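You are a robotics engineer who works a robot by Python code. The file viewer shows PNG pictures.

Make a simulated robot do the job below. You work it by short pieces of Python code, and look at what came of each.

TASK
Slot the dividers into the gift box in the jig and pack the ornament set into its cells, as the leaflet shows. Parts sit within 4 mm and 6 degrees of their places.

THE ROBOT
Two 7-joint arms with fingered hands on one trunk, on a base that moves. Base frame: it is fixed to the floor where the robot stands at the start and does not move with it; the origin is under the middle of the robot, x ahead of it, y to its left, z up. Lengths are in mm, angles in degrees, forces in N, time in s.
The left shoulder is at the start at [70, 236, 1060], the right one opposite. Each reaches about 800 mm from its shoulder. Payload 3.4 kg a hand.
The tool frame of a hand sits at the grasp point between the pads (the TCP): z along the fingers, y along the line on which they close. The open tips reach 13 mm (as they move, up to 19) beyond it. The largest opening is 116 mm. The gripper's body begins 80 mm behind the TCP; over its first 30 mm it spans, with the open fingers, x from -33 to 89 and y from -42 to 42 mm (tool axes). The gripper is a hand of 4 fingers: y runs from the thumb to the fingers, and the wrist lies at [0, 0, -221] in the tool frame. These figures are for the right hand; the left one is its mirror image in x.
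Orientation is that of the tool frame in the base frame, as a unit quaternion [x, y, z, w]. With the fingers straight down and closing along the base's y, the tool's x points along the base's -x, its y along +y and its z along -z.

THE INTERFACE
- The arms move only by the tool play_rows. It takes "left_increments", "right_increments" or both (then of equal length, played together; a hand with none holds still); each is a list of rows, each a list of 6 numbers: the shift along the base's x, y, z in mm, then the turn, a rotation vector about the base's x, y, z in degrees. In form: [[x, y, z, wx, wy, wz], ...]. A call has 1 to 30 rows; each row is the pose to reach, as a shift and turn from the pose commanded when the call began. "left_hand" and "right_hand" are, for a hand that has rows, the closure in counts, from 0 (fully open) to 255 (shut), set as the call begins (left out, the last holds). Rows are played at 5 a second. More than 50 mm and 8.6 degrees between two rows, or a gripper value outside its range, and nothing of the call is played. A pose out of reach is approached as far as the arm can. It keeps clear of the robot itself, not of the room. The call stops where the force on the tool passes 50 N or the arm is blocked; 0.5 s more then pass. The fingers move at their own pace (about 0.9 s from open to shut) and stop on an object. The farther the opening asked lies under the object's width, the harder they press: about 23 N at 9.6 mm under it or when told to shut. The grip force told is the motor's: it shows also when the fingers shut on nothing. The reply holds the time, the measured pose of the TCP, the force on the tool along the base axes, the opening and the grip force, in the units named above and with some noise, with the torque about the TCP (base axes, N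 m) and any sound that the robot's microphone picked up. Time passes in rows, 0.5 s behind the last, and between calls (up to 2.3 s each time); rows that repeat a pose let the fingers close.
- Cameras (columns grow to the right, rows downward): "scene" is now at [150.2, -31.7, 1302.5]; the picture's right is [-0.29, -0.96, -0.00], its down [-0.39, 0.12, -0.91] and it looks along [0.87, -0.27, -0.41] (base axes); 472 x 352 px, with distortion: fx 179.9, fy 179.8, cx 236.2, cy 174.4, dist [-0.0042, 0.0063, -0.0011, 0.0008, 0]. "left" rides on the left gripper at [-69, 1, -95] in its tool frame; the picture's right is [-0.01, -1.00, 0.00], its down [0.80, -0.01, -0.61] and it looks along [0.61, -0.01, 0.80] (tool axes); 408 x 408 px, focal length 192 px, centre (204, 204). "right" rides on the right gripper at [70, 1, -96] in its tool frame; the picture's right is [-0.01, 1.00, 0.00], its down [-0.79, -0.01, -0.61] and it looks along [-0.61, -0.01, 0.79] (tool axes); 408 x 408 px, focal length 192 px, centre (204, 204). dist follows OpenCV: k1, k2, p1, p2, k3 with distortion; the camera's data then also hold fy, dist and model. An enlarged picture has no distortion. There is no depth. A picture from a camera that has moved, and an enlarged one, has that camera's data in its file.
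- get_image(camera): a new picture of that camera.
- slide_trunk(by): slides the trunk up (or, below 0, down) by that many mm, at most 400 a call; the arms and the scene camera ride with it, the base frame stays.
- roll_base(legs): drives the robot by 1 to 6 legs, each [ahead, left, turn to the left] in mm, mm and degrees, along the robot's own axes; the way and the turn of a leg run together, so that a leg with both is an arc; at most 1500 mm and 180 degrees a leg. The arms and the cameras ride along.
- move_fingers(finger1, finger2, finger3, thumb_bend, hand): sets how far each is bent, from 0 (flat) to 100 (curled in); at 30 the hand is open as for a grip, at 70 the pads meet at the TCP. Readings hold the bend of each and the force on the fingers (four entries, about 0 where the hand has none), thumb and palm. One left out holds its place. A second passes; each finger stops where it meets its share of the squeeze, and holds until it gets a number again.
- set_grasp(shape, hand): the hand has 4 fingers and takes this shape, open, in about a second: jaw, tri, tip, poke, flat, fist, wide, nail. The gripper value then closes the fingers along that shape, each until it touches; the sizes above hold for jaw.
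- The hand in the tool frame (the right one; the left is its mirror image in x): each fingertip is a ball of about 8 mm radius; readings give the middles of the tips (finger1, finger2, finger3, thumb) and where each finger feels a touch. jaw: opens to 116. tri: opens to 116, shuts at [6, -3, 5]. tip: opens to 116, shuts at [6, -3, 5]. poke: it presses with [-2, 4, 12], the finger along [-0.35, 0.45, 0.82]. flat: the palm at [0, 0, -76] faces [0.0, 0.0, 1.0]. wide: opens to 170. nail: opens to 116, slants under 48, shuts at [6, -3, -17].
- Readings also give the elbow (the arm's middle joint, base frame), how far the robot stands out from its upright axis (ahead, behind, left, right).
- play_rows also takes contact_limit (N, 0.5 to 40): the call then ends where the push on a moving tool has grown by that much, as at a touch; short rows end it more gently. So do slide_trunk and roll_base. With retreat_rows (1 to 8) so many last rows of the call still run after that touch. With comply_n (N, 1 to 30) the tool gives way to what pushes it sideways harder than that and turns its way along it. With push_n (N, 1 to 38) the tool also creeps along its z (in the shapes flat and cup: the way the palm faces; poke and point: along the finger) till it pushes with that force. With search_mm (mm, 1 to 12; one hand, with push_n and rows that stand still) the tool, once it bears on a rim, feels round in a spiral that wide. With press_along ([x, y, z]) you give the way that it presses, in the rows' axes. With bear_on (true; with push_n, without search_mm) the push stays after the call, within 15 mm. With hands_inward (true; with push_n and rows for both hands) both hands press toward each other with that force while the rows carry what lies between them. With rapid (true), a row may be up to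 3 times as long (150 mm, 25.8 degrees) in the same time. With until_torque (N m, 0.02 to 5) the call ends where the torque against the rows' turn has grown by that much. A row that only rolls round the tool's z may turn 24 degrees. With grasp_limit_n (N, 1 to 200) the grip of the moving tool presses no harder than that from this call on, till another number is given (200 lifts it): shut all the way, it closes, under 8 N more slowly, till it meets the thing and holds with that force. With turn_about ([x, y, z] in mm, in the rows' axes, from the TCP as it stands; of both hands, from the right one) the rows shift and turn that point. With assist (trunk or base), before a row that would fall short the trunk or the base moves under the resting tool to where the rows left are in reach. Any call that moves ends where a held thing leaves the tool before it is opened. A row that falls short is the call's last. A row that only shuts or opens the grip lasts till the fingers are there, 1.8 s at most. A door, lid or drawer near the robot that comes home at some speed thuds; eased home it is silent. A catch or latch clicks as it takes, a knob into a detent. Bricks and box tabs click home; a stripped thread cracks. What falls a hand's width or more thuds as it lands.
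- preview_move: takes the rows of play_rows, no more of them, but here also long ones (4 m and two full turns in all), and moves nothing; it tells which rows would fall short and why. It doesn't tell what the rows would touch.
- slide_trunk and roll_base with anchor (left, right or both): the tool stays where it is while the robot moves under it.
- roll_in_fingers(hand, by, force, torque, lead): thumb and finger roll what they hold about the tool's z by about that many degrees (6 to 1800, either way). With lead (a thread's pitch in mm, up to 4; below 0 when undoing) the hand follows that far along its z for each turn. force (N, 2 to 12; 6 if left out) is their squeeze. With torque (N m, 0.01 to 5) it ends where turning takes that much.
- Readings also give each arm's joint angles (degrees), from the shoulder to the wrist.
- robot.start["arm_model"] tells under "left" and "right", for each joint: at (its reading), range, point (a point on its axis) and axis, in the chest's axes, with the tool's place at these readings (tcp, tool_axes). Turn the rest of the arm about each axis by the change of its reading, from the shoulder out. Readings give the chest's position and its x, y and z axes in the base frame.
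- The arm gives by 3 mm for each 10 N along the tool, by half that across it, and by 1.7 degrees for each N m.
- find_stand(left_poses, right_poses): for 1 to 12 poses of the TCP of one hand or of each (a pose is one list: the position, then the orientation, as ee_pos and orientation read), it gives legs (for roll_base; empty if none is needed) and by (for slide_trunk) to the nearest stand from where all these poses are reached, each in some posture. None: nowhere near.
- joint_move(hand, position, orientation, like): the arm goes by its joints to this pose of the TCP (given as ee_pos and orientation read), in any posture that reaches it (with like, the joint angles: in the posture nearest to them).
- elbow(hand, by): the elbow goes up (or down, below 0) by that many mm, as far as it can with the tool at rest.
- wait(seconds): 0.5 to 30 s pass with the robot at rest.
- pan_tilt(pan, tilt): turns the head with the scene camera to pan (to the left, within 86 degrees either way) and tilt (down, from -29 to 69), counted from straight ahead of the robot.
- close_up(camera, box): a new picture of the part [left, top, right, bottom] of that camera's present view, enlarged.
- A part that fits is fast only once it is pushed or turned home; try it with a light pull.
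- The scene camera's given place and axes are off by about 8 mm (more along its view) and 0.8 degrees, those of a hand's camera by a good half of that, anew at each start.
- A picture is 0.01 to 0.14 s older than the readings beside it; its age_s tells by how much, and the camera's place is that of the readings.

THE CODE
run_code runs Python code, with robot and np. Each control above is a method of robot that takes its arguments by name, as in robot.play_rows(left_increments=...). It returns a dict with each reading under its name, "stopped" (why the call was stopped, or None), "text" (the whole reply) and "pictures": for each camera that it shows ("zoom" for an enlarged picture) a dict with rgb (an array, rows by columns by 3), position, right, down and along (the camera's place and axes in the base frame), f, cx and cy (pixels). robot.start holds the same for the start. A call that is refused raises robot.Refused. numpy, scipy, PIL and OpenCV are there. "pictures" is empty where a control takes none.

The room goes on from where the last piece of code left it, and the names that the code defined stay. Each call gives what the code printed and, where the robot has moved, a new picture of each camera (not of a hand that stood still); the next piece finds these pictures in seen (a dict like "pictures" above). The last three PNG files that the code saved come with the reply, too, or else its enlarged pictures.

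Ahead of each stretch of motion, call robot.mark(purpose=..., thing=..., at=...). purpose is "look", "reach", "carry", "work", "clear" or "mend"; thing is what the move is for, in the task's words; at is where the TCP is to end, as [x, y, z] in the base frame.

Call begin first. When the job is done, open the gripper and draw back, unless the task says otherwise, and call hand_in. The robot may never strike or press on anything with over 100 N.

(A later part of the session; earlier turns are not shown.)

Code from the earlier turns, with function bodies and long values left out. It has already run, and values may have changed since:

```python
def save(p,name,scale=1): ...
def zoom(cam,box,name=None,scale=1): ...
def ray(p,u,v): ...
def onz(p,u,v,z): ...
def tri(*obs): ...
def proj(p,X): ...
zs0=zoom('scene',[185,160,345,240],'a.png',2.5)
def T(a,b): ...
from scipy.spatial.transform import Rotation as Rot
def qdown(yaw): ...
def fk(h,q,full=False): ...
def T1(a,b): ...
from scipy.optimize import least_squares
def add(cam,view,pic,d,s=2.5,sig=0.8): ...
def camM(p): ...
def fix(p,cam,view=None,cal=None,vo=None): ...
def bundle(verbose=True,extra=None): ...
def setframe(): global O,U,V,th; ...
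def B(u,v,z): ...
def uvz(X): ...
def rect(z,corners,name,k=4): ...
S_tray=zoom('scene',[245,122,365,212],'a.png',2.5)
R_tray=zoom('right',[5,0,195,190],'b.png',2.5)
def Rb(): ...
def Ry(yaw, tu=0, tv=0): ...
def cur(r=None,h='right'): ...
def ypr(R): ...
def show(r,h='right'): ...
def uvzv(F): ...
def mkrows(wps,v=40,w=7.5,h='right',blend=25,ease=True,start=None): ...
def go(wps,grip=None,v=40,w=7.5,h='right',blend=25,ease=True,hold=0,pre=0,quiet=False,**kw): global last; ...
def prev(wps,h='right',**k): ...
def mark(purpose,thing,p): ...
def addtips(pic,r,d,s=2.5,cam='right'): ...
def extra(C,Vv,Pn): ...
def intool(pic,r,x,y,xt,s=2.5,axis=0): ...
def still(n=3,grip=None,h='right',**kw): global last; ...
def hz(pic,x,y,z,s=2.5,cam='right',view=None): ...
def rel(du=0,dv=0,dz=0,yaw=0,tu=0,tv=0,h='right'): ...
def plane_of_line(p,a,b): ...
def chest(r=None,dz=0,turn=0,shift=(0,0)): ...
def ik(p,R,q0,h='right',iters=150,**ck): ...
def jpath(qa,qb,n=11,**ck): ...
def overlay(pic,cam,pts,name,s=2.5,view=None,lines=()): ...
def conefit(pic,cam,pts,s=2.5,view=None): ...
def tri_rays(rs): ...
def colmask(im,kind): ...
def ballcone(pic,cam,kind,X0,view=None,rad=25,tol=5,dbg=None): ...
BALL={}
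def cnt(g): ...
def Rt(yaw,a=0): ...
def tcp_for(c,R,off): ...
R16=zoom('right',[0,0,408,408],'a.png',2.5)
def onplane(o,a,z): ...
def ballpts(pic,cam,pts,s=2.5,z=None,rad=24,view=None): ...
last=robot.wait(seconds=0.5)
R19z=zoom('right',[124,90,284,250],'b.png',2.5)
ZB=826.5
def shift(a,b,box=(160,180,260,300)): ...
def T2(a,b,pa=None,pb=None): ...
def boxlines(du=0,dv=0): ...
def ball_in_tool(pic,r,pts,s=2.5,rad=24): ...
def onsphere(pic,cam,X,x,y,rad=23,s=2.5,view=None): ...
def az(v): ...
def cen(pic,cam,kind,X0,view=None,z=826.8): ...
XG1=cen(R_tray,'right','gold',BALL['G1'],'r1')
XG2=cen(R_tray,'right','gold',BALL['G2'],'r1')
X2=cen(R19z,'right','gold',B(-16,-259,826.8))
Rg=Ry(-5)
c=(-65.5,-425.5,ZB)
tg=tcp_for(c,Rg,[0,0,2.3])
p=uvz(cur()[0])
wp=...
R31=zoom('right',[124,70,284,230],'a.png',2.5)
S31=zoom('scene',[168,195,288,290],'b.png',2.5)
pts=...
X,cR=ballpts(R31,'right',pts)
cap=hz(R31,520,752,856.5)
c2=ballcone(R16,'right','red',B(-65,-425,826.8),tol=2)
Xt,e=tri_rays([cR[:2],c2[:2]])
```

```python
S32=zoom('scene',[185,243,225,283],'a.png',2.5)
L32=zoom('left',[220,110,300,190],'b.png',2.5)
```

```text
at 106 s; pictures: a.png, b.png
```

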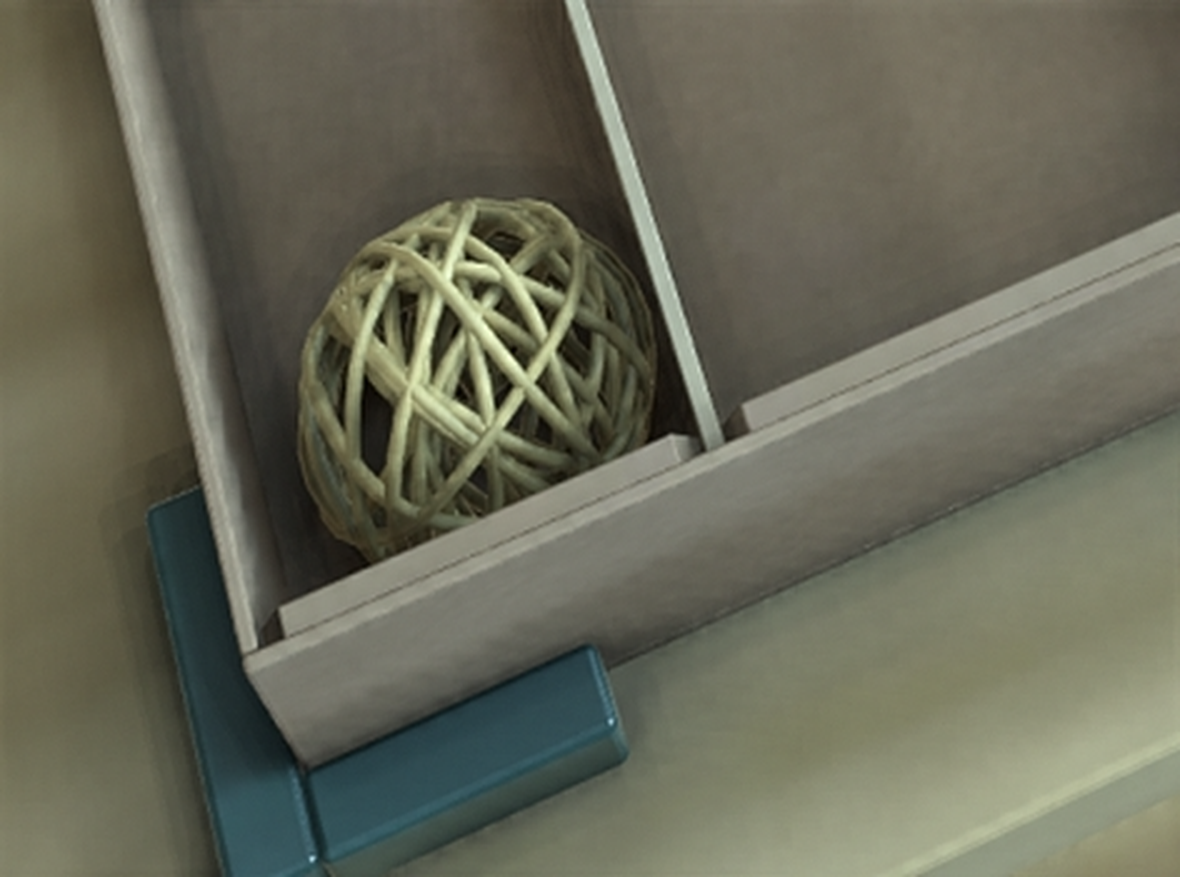

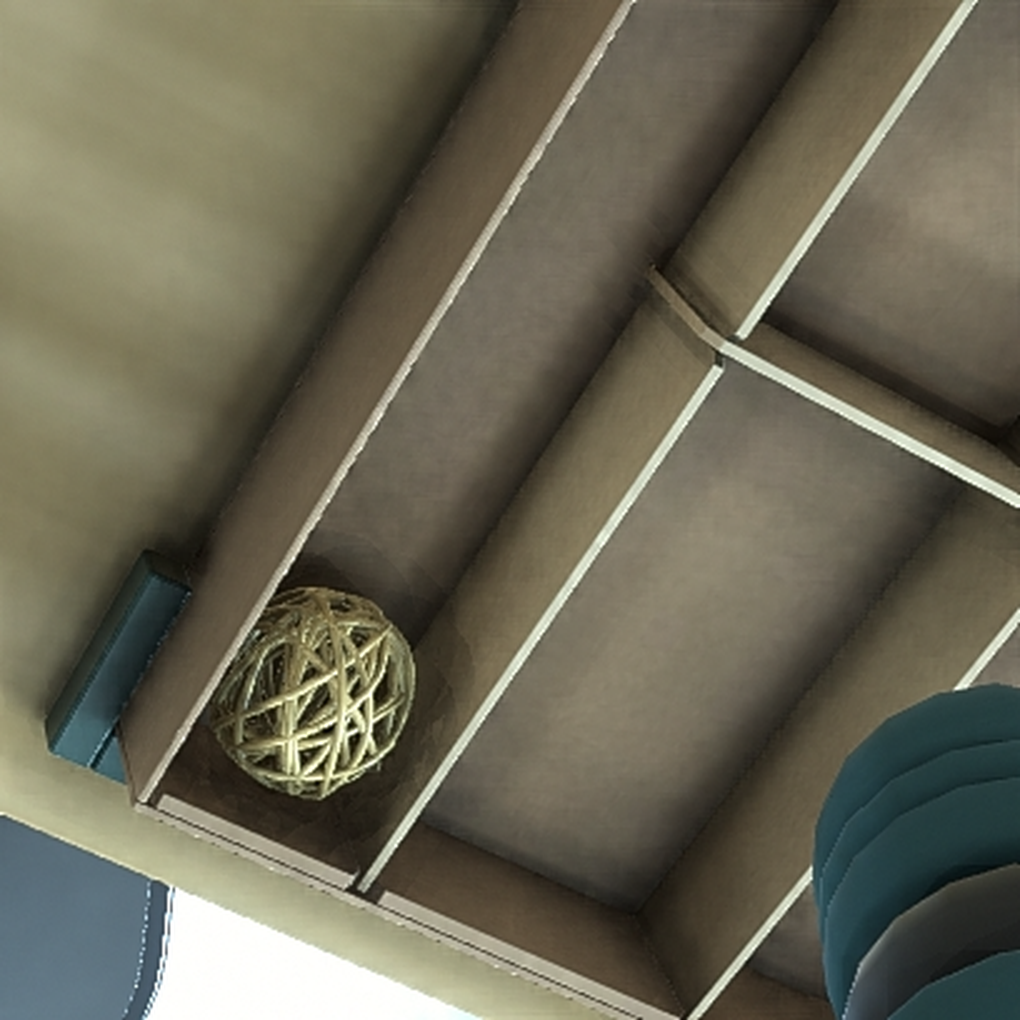

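```python
cs=conefit(S32,'scene',[(297,420),(308,335),(350,262),(420,212),(470,198),(545,203),(610,250),(650,310),(657,390),(645,440),(375,562),(320,515)])
cl=conefit(L32,'left',[(211,722),(230,757),(270,788),(315,800),(365,772),(402,725),(416,678),(405,640),(370,602),(320,587),(285,592)])
def TT(a,b): return tri((fix(S32,'scene'),a[0]/2.5,a[1]/2.5),(fix(L32,'left'),b[0]/2.5,b[1]/2.5))
X,e=tri_rays([cs[:2],cl[:2]]); print('ball',uvz(X),e,[round(np.linalg.norm(X-c[0])*np.sin(c[2]),1) for c in (cs,cl)])
for n,a,b in [('FL',(244,657),(134,805)),('liner L',(279,607),(162,795)),('liner chamfer',(670,434),(353,876)),('chamfer2',(742,404),(384,893))]:
    Y,e=TT(a,b); print(n,uvz(Y),e)
```

```text
ball [-82.7 108.5 823.8] [0.5, 0.5] [np.float64(24.3), np.float64(24.2)]
FL [-114.   142.3  854.7] [0.4, 0.4]
liner L [-109.6  137.2  853.2] [0.4, 0.4]
liner chamfer [-109.1   85.8  853.1] [0.7, 0.7]
chamfer2 [-109.6   76.4  853.4] [0.3, 0.3]
at 106 s; pictures: none, as the robot has not moved
```

```python
Rg=Ry(-2); c=(-67.0,-426.1,826.5); tg=tcp_for(c,Rg,[0,0,2.3])
go([((tg[0],tg[1],tg[2]+22),Rg),(tg,None)],v=12,blend=3)
R32=zoom('right',[124,110,284,270],'a.png',2.5)
still(4,255,grasp_limit_n=3)
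R33=zoom('right',[124,110,284,270],'b.png',2.5); last33=last
```

```text
t 107.1 uvz [ -66.7 -425.6  828.9] yaw,tu,tv [-2.  -0.1 -0.1] F [-0.1 -0.6  0.4] M [  0.   0. -10.] gap 41.7 grip 0.0 stop: None
   tips [[18.9, 29.0, 3.8], [-18.9, 29.2, 4.8], [-18.9, -29.2, 4.9], [17.9, -28.5, 5.1]] ff [0.0, 0.0, 0.1, 0.1, 0.0, 0.0] q [104.0, 137.0, -116.0, 97.0, -102.0, 75.0, 81.0] elb [-350.6 -341.5 1136.5]
    ["right joints allow a turn about the tool's z of: [100.0, -250.0]"]
t 108.3 uvz [ -66.5 -425.6  828.8] yaw,tu,tv [-2.   0.  -0.1] F [-0.6 -0.3 -0.1] M [ 8. 12. 30.] gap 32.5 grip 3.1 stop: None
   tips [[19.8, 24.7, 3.9], [-18.0, 24.3, 5.3], [-19.0, -24.5, 5.0], [17.3, -23.8, 4.5]] ff [2.0, 3.4, 2.4, 0.0, 2.8, 0.0] q [104.0, 137.0, -116.0, 97.0, -102.0, 75.0, 81.0] elb [-350.6 -341.5 1136.5]
    ["right joints allow a turn about the tool's z of: [100.0, -250.0]", 'right_mean force: [0.12, 0.07, -0.05]', 'right_touch: [[15.2, 19.7, 3.6], [-15.3, 19.6, 3.6], [-15.1, -19.0, 4.0], [14.8, -18.6, 4.6]]']
at 108 s; pictures: scene, right, a.png, b.png
```

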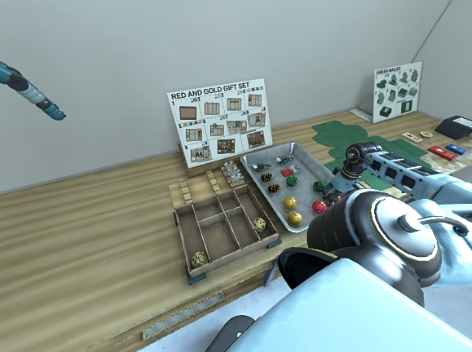

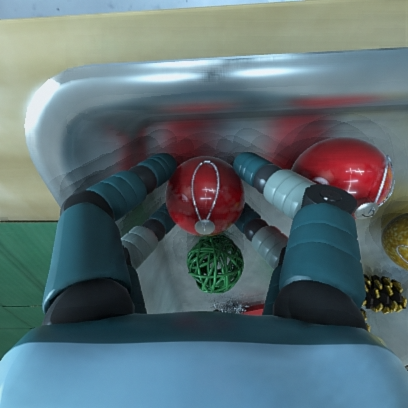

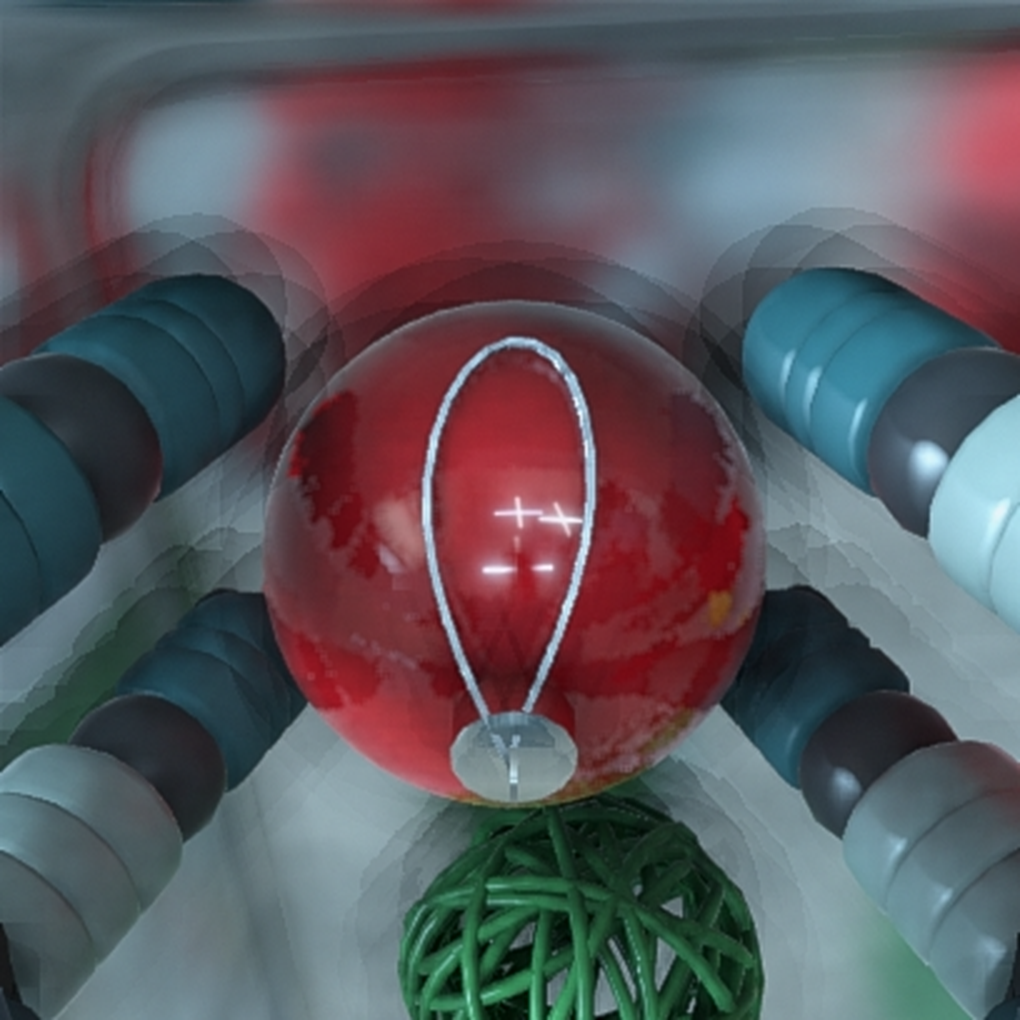

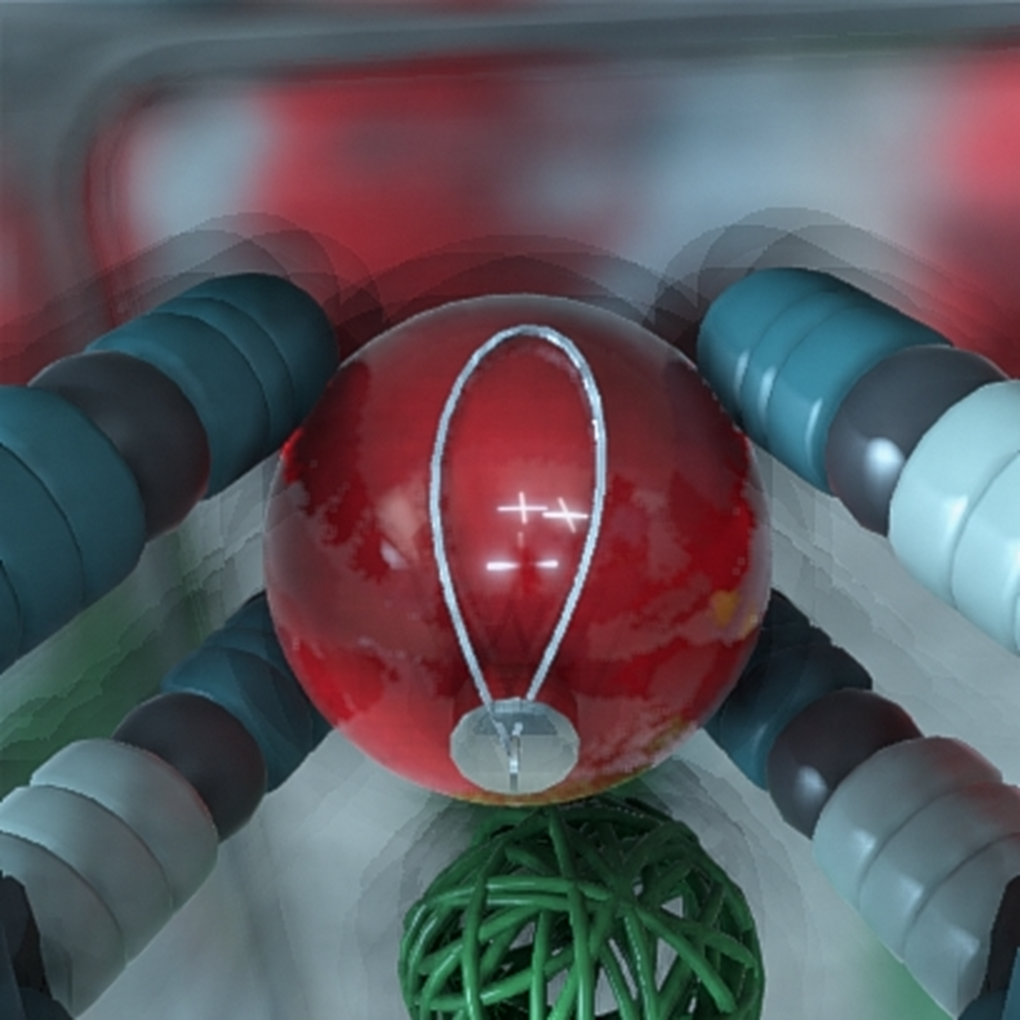

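```python
mark('carry','red bauble',(-29,111.5,841.5))
p=uvz(cur()[0])
wp=[((p[0],p[1],897),None),((-18,-170,902),Ry(42)),((-18,-20,902),Ry(68)),((-28,100,900),Ry(90)),((-28.5,111.3,888),None),((-28.5,111.3,872),None)]
go(wp,v=42,w=8.3,blend=14)
R34=zoom('right',[0,0,408,408],'a.png',2.5); last34=last
R34z=zoom('right',[124,100,284,260],'b.png',2.5)
```

```text
t 112.3 uvz [-28.7 112.  872.1] yaw,tu,tv [90.1 -0.2 -0. ] F [0.4 0.5 0.3] M [ 12.  -8. -10.] gap 32.5 grip 2.9 stop: None
   tips [[19.8, 24.7, 3.9], [-18.0, 24.3, 5.3], [-19.0, -24.5, 5.0], [17.7, -23.9, 4.2]] ff [2.0, 3.1, 2.5, 0.0, 2.8, 0.1] q [94.0, 50.0, -113.0, 123.0, -99.0, 72.0, 98.0] elb [ -20.5 -173.5 1193.5]
    ["right joints allow a turn about the tool's z of: [70.0, -270.0]", 'right_touch: [[15.4, 19.9, 3.2], [-15.2, 20.4, 4.2], [-15.2, -18.9, 4.0], [14.4, -19.2, 3.2]]']
at 112 s; pictures: scene, right, a.png, b.png
```

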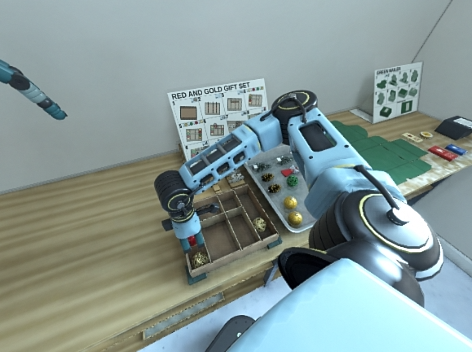

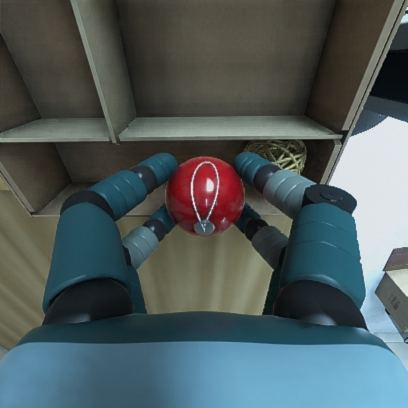

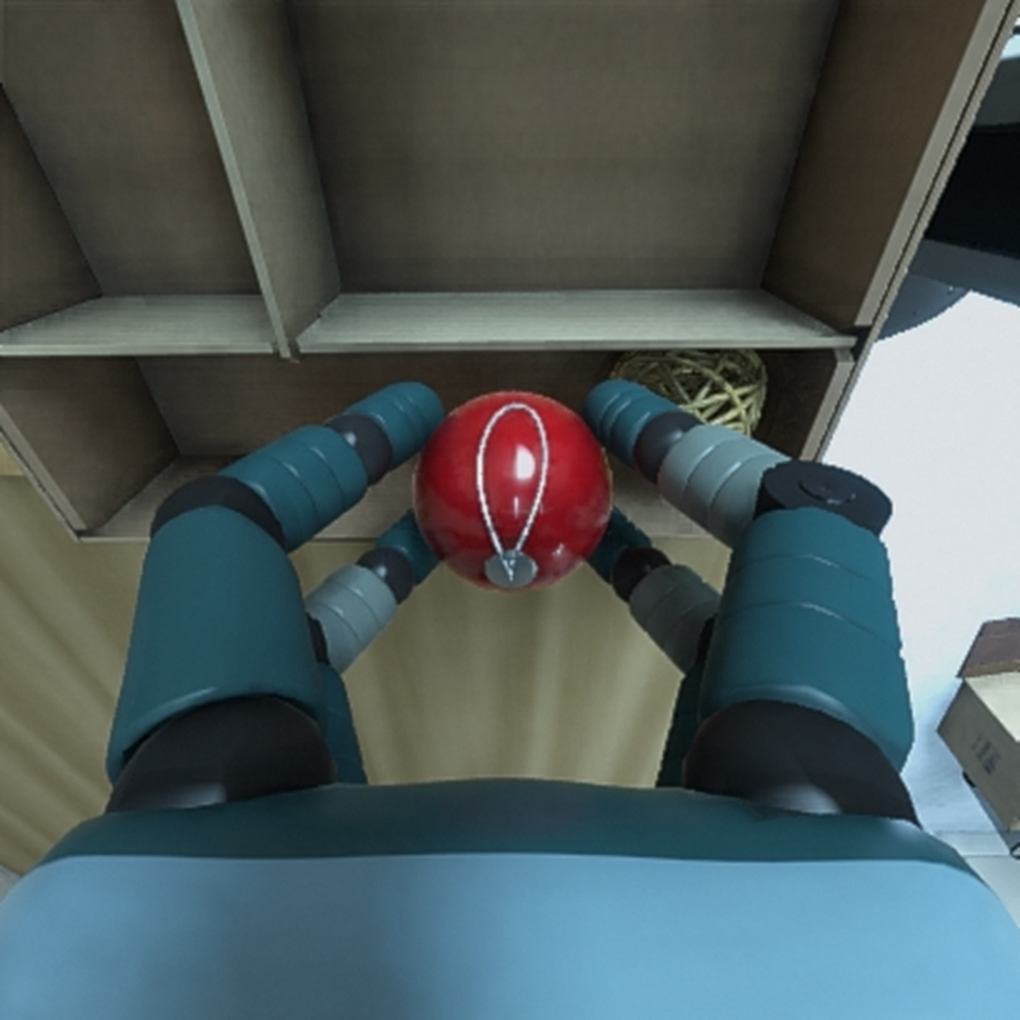

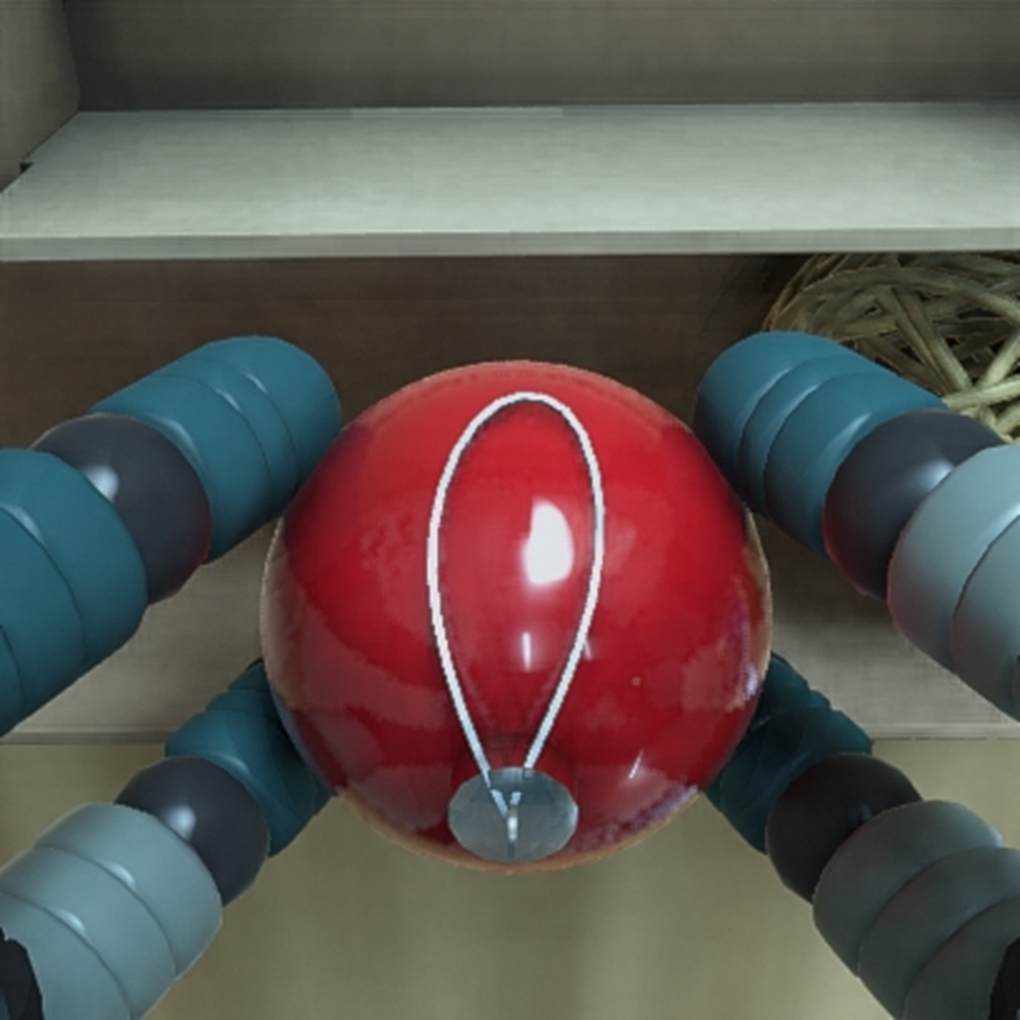

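```python
def resect(cam,obs,view=None,rot=0.25,zs=1.0):
    # obs: (pic,x,y,(u,v,z)) with None for a coordinate that is free along an edge; returns the box's offset
    def world(x,L):
        return B(*(Rot.from_rotvec(np.radians(x[3:6])).apply(np.array(L,float)-[0,0,850])+[0,0,850]+x[:3]))
    def res(x):
        r=[]
        for pic,px,py,L in obs:
            o,d=ray(fix(pic,cam,view),px/2.5,py/2.5)
            if None in L:
                a=world(x,[0 if c is None else c for c in L]); b=world(x,[1 if c is None else c for c in L]); n=np.cross(d,b-a); r.append([(a-o)@n/np.linalg.norm(n)/0.3])
            else: r.append(np.cross(world(x,L)-o,d)/0.4)
        r.append(x[3:6]/np.array([rot*.5,rot*.5,rot*2])); r.append([x[2]/zs])
        return np.concatenate(r)
    sl=least_squares(res,np.zeros(6)); x=sl.x
    print('box offset',np.round(x,2).tolist(),'rms',round(float(np.sqrt(np.mean(sl.fun**2))),2))
    return lambda X: Rot.from_rotvec(np.radians(x[3:6])).inv().apply(uvz(X)-x[:3]-[0,0,850])+[0,0,850]
ZF=803.3
loc=resect('right',[(R34,854,327,(-107.2,76.0,854.2)),(R34,77,541,(113.2,141.5,855.2)),(R34,341,293,(28.05,79.45,ZF)),(R34,762,289,(-107.2,79.45,ZF)),(R34,102,297,(107.2,79.45,ZF)),(R34z,510,232,(None,79.45,853.8)),(R34z,510,256,(None,81.95,853.8)),(R34z,60,743,(None,141.5,855.2)),(R34z,950,739,(None,141.5,855.2)),(R34,185,3,(29.3,None,853.8))])
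print('tcp',loc(cur()[0]))
o,a,ang=conefit(R34z,'right',[(260,610),(278,520),(350,420),(430,373),(520,359),(610,378),(690,430),(755,520),(773,610),(755,705),(700,790),(610,852),(510,872),(420,852),(335,795),(278,705)])
Xc=o+a*24.6/np.sin(ang); print('ball',loc(Xc),cur()[1].inv().apply(Xc-cur()[0]))
print('cap dir',az(onsphere(R34z,'right',Xc,513,814,rad=29.5)))
```

```text
box offset [-1.1, 0.11, -0.23, 0.05, -0.08, 0.03] rms 0.96
tcp [-27.5 111.9 872.3]
ball [-26.5 110.9 872.1] [ 1.  -1.   0.2]
cap dir (-85.2, 86.5)
at 112 s; pictures: none, as the robot has not moved
```

```python
go([rel(0,-0.6,-5,tu=-1),rel(0,-0.6,-31,tu=-1)],v=5,w=1.5,blend=1,contact_limit=3,grasp_limit_n=1.5)
R35z=zoom('right',[104,100,304,300],'a.png',2.5)
```

```text
t 114.4 uvz [-27.8 111.  841.9] yaw,tu,tv [90.  -1.   0.1] F [-0.   0.7 -0.3] M [-10.  -2. -10.] gap 33.1 grip 1.6 stop: None
   tips [[19.2, 24.9, 4.8], [-18.0, 24.3, 5.3], [-19.0, -24.5, 5.0], [19.7, -23.9, 3.6]] ff [1.4, 2.0, 1.6, 0.0, 1.8, 0.0] q [91.0, 48.0, -116.0, 120.0, -102.0, 69.0, 99.0] elb [ -16.2 -168.3 1182.3]
    ["right joints allow a turn about the tool's z of: [70.0, -270.0]", 'right_touch: [[14.7, 19.4, 2.8], [-15.1, 19.5, 3.8], [-15.0, -18.9, 4.3], [14.6, -19.0, 2.9]]']
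at 114 s; pictures: scene, right, a.png
```

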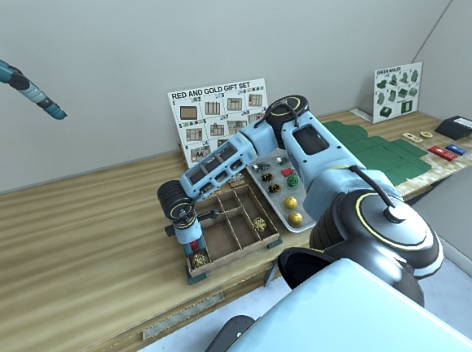

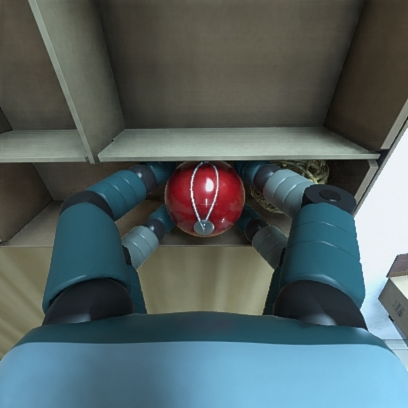

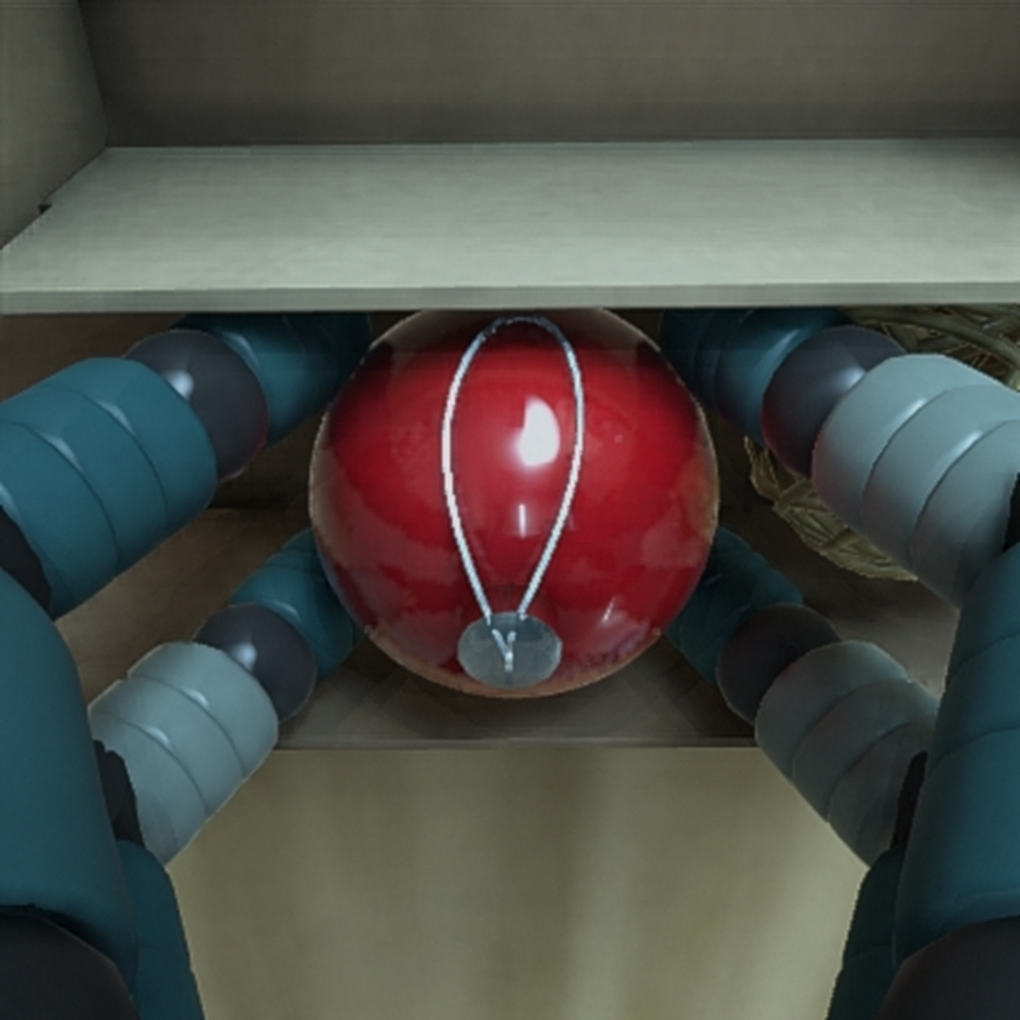

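```python
loc=resect('right',[(R35z,106,149,(28.05,79.45,ZF)),(R35z,510,284,(None,79.45,853.8)),(R35z,510,308,(None,81.95,853.8)),(R35z,300,749,(None,141.5,855.2)),(R35z,740,747,(None,141.5,855.2)),(R35z,1000,139,(None,79.45,ZF))])
o,a,ang=conefit(R35z,'right',[(309,495),(325,415),(380,335),(420,309),(610,307),(670,360),(708,425),(720,495),(700,580),(660,640),(590,685),(510,699),(430,680),(365,632),(325,570)])
Xc=o+a*24.6/np.sin(ang); L=loc(Xc); print('ball',L,'tcp',loc(cur()[0]))
if abs(L[0]+26.8)<1.5 and abs(L[1]-110.8)<1.5:
    mark('clear','red bauble',(-28,111,900))
    still(1,cnt(39))
    R36z=zoom('right',[104,100,304,300],'a.png',2.5)
```

```text
box offset [-0.15, 0.09, -0.09, 0.09, -0.0, 0.04] rms 0.66
ball [-27.2 110.8 842. ] tcp [-27.6 110.9 841.8]
t 115.6 uvz [-27.4 111.2 841.6] yaw,tu,tv [90.  -1.   0.1] F [-0.2 -0.1  0.2] M [ 14. -18. -10.] gap 38.4 grip 0.1 stop: None
   tips [[19.6, 26.3, 4.9], [-18.9, 28.0, 5.4], [-19.0, -27.0, 5.7], [19.2, -27.1, 4.9]] ff [0.0, 0.0, 0.0, 0.1, 0.0, 0.0] q [91.0, 48.0, -116.0, 120.0, -102.0, 69.0, 99.0] elb [ -16.2 -168.3 1182.3]
    ["right joints allow a turn about the tool's z of: [70.0, -270.0]", 'right_mean force: [0.12, -0.02, -0.2]']
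at 116 s; pictures: scene, right, a.png
```

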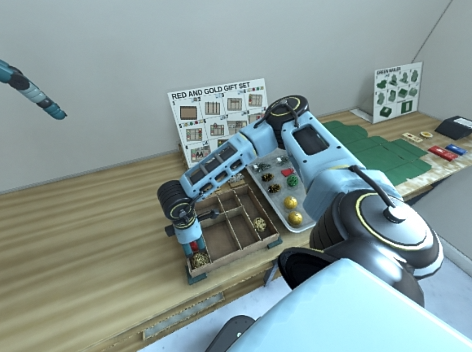

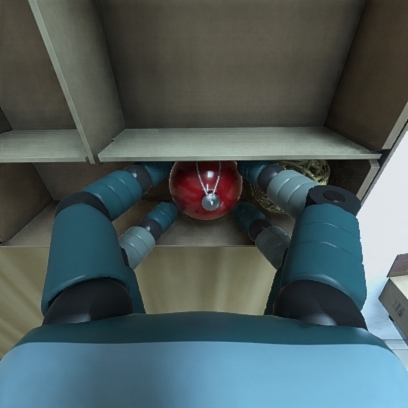

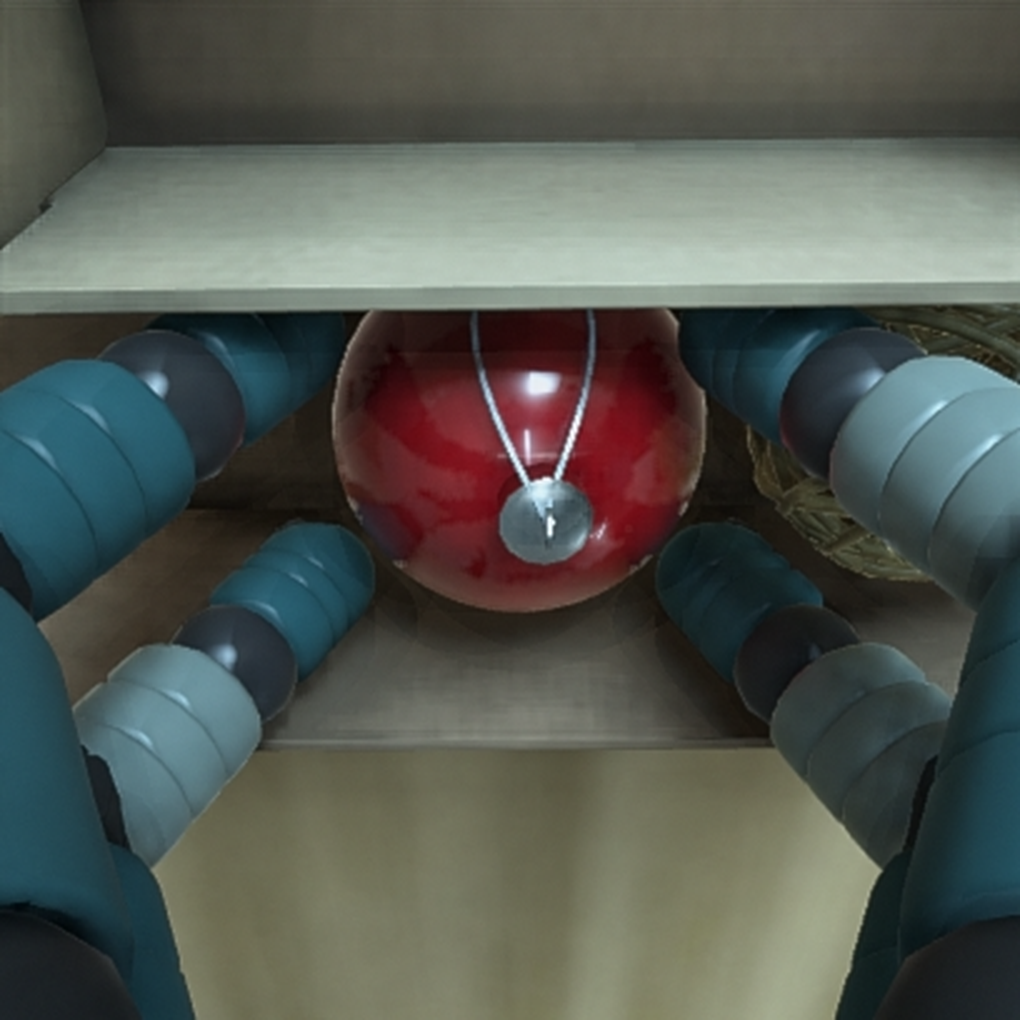

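```python
o,a,ang=conefit(R36z,'right',[(332,425),(345,355),(370,312),(345,500),(395,565),(455,600),(520,612),(590,598),(650,560),(695,495),(707,425),(672,310)])
Xc=o+a*24.6/np.sin(ang); print('ball',loc(Xc),loc(onplane(o,a,827.7)))
for XX in (Xc,onplane(o,a,827.7)):
    for rad in (28.5,29.5,30.5): print(rad,az(onsphere(R36z,'right',XX,546,521,rad=rad)))
# the same estimate for the upright bauble in the tray
o,a,ang=conefit(R31,'right',pts); X0=o+a*24.6/np.sin(ang)
for rad in (28.5,29.5,30.5): print('tray',rad,az(onsphere(R31,'right',X0,520,752,rad=rad)))
o,a,ang=conefit(R32,'right',[(264,552),(300,425),(400,328),(515,299),(630,328),(730,425),(766,552),(735,675),(640,770),(400,775),(300,680)]); X0=o+a*24.6/np.sin(ang)
for rad in (28.5,29.5,30.5): print('tray near',rad,az(onsphere(R32,'right',X0,514,757,rad=rad)))
```

```text
ball [-27.6 109.9 827.5] [-27.6 109.8 827.6]
28.5 (-120.3, 79.0)
29.5 (-116.9, 78.3)
30.5 (-114.1, 77.6)
28.5 (-120.1, 79.0)
29.5 (-116.7, 78.3)
30.5 (-113.9, 77.6)
tray 28.5 (60.3, 89.9)
tray 29.5 (170.1, 88.8)
tray 30.5 (172.5, 87.7)
tray near 28.5 (-4.2, 89.6)
tray near 29.5 (177.9, 88.5)
tray near 30.5 (177.7, 86.8)
at 116 s; pictures: none, as the robot has not moved
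```

```python
cR=np.array([-27.5,111.1,827.4])
R1_=Ry(90,3,0); t1=tcp_for(cR,R1_,[0,0,14.5])
mark('mend','red bauble',t1)
go([(t1,R1_)],v=3,w=2,ease=False,hold=1)
still(3,255,grasp_limit_n=2)
R37z=zoom('right',[104,100,304,300],'a.png',2.5)
```

```text
t 116.5 uvz [-28.2 111.8 840.2] yaw,tu,tv [90.   3.2  0.1] F [0.2 0.4 0.1] M [-18. -14.   0.] gap 37.9 grip 0.0 stop: None
   tips [[19.2, 27.6, 4.6], [-18.9, 28.0, 5.4], [-19.0, -27.0, 5.7], [19.2, -27.1, 4.9]] ff [0.0, 0.0, 0.0, 0.1, 0.1, 0.0] q [91.0, 52.0, -116.0, 122.0, -104.0, 66.0, 98.0] elb [ -23.5 -182.2 1179.5]
    ["right joints allow a turn about the tool's z of: [70.0, -270.0]"]
t 117.6 uvz [-28.2 112.  840.1] yaw,tu,tv [90.   3.3  0.2] F [0.6 0.5 0.5] M [  2. -10.  10.] gap 31.6 grip 1.5 stop: None
   tips [[19.1, 23.7, 4.9], [-18.9, 24.6, 4.9], [-18.7, -24.7, 4.6], [18.6, -22.2, 3.9]] ff [2.2, 1.6, 2.2, 0.1, 1.5, 0.0] q [91.0, 52.0, -116.0, 122.0, -104.0, 66.0, 98.0] elb [ -23.9 -184.6 1178.2]
    ["right joints allow a turn about the tool's z of: [70.0, -270.0]", 'right_mean force: [-0.01, 0.06, 0.25]', 'right_touch: [[14.8, 18.7, 5.9], [-15.5, 18.9, 7.6], [-14.9, -19.0, 5.6], [14.5, -18.9, 6.0]]']
at 118 s; pictures: scene, right, a.png
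```

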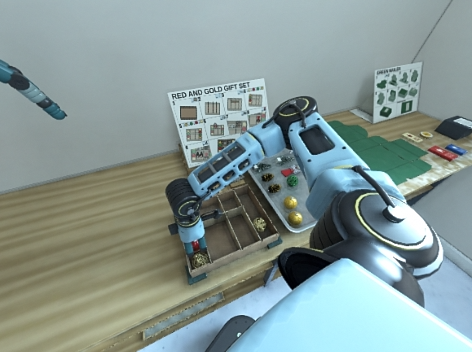

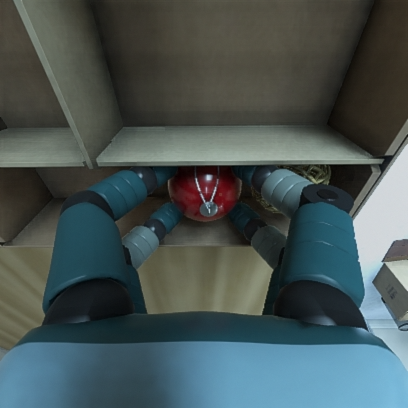

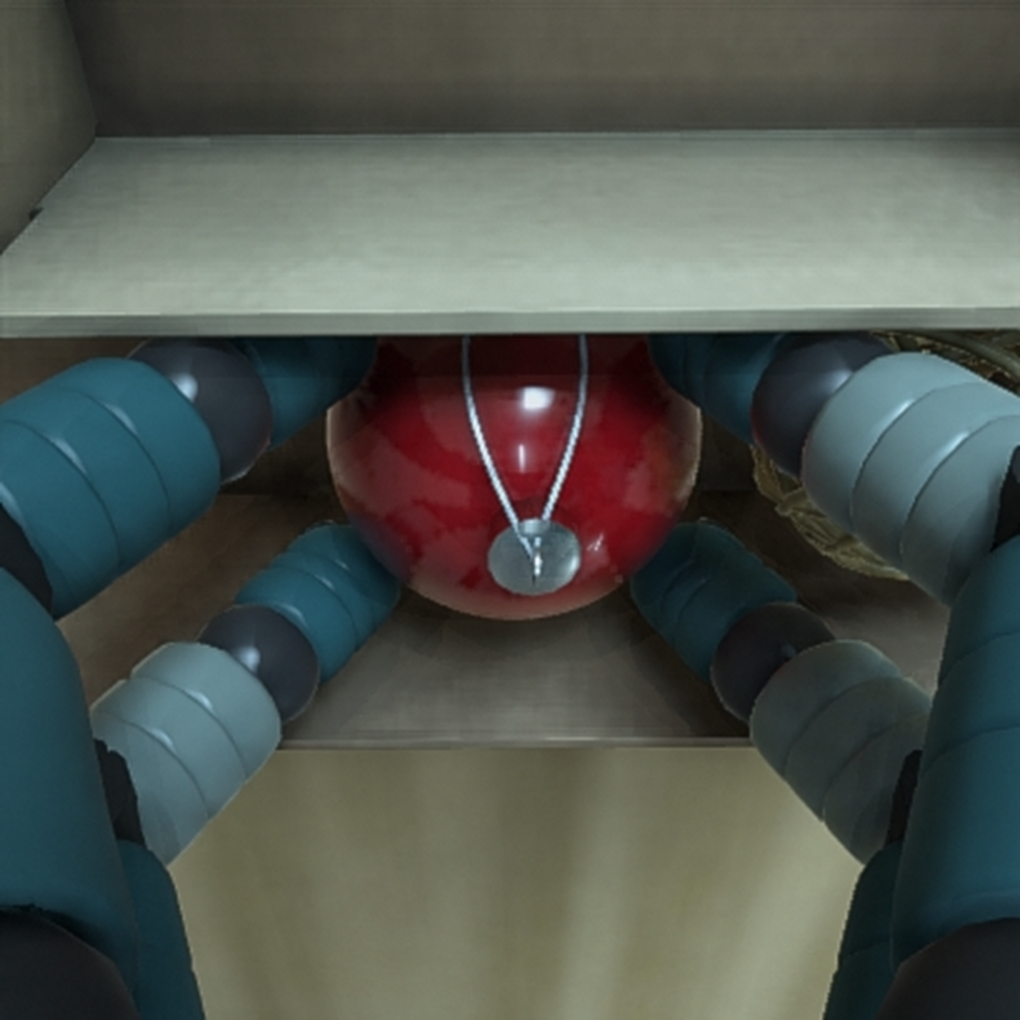

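```python
def bauble(pic,pts,cap,loc=uvz,cam='right',rad=24.6):
    o,a,ang=conefit(pic,cam,pts); Xc=o+a*rad/np.sin(ang); d=uvzv(onsphere(pic,cam,Xc,*cap,rad=28.5))
    print('ball',loc(Xc),'| on floor',loc(onplane(o,a,827.6)),'| cap leans toward +u %.1f, +v %.1f deg'%(np.degrees(np.arcsin(d[0])),np.degrees(np.arcsin(d[1])))); return Xc,d
loc=resect('right',[(R37z,95,138,(28.05,79.45,ZF)),(R37z,510,309,(None,79.45,853.8)),(R37z,510,334,(None,81.95,853.8)),(R37z,300,749,(None,141.5,855.2)),(R37z,740,747,(None,141.5,855.2)),(R37z,1000,128,(None,79.45,ZF))])
Xc,d=bauble(R37z,[(326,430),(335,490),(365,548),(405,588),(460,612),(515,620),(580,608),(630,577),(675,525),(698,465),(701,420)],(535,557),loc); print(loc(cur()[0]))
```

```text
box offset [-1.73, -1.28, -0.07, 0.13, 0.0, -0.09] rms 0.9
ball [-26.6 111.5 827. ] | on floor [-26.6 111.1 827.4] | cap leans toward +u -4.9, +v -6.9 deg
[-26.6 113.2 839.9]
at 118 s; pictures: none, as the robot has not moved
```

```python
def about(Xc,du=0,dv=0,dz=0,yaw=0,tu=0,tv=0):
    p,R=cur(); dR=Rb()*Rot.from_rotvec(np.radians([tu,tv,0]))*Rot.from_euler('z',yaw,degrees=True)*Rb().inv()
    return (tuple(uvz(Xc+dR.apply(p-Xc))+[du,dv,dz]),dR*R)
go([about(Xc,0,-0.8,0.7,tu=-6.5,tv=4.9)],v=2,w=2.5,ease=False,hold=1)
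R38z=zoom('right',[104,100,304,300],'a.png',2.5)
```

```text
t 118.8 uvz [-25.9 112.7 840.7] yaw,tu,tv [89.8 -3.2  4.9] F [ 0.  -0.2 -0.5] M [-12.   8. -30.] gap 31.6 grip 2.3 stop: None
   tips [[19.1, 23.7, 4.9], [-18.9, 24.6, 4.9], [-18.7, -24.7, 4.6], [18.6, -22.2, 3.9]] ff [2.0, 1.5, 2.0, 0.0, 1.5, 0.0] q [91.0, 46.0, -114.0, 115.0, -95.0, 71.0, 94.0] elb [ -16.5 -158.9 1179.1]
    ["right joints allow a turn about the tool's z of: [80.0, -260.0]", 'right_touch: [[15.1, 18.9, 6.0], [-14.9, 19.7, 7.3], [-14.5, -19.0, 5.8], [15.2, -18.2, 5.8]]']
at 119 s; pictures: scene, right, a.png
```

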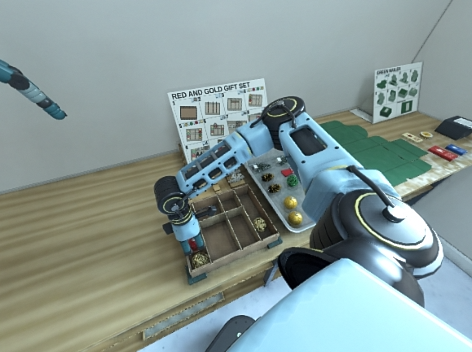

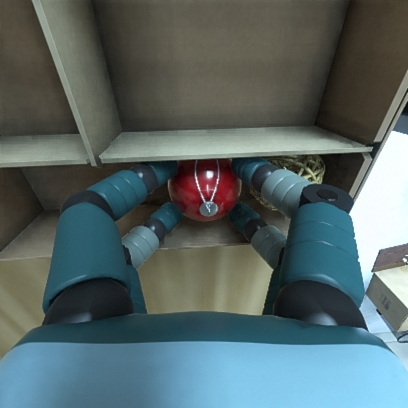

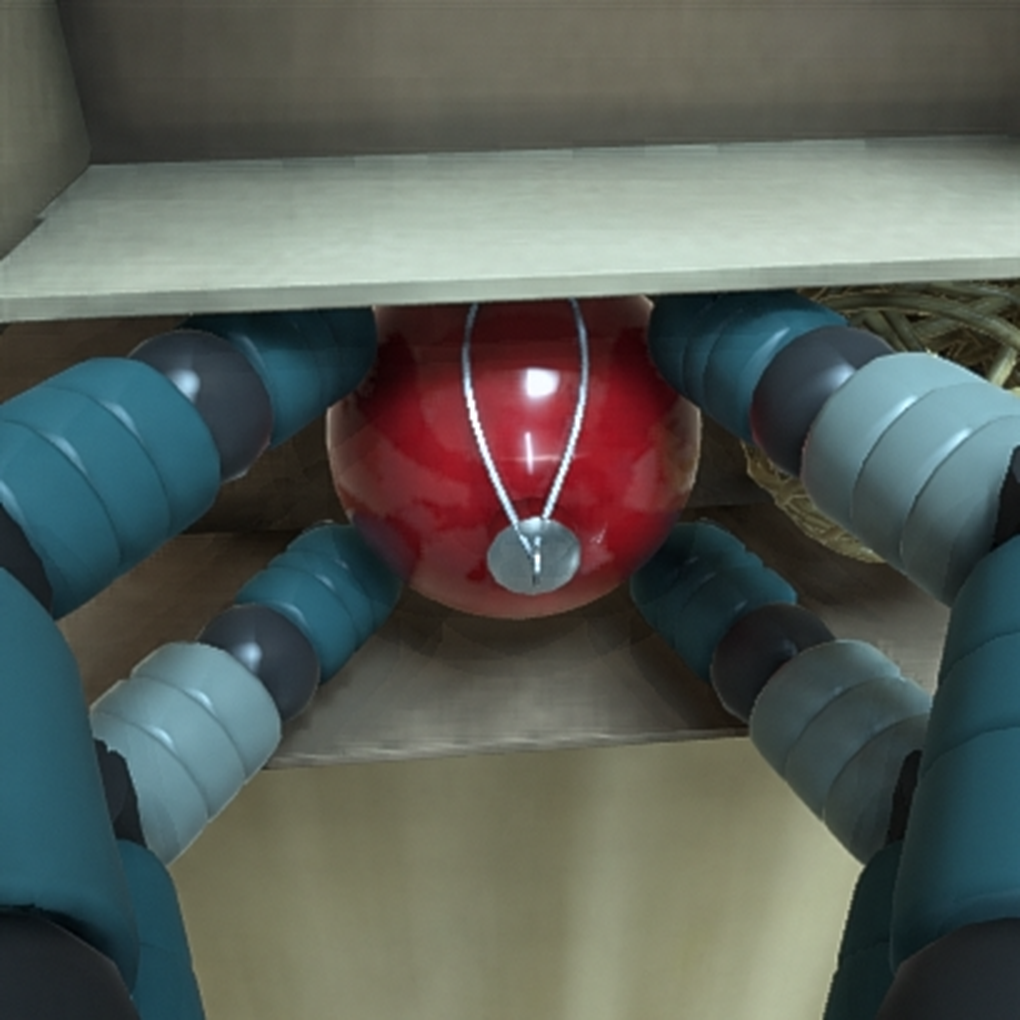

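```python
go([rel(0,0,-0.8)],v=2,ease=False,hold=1,quiet=True)
mark('clear','red bauble',(-26,112,900))
still(1,cnt(39))
R39z=zoom('right',[104,100,304,300],'a.png',2.5)
```

```text
t 120.3 uvz [-26.9 111.6 840.6] yaw,tu,tv [89.8 -3.3  4.8] F [-0.3 -0.5 -0.1] M [ -6. -22.  10.] gap 38.3 grip 0.1 stop: None
   tips [[18.8, 27.3, 5.3], [-19.1, 28.1, 5.3], [-19.2, -26.5, 4.4], [18.5, -27.3, 3.9]] ff [0.1, 0.0, 0.0, 0.0, 0.0, 0.0] q [90.0, 46.0, -114.0, 115.0, -95.0, 71.0, 94.0] elb [ -16.5 -158.9 1179.1]
    ["right joints allow a turn about the tool's z of: [80.0, -260.0]", 'right_mean force: [-0.03, 0.08, -0.02]']
at 120 s; pictures: scene, right, a.png
```

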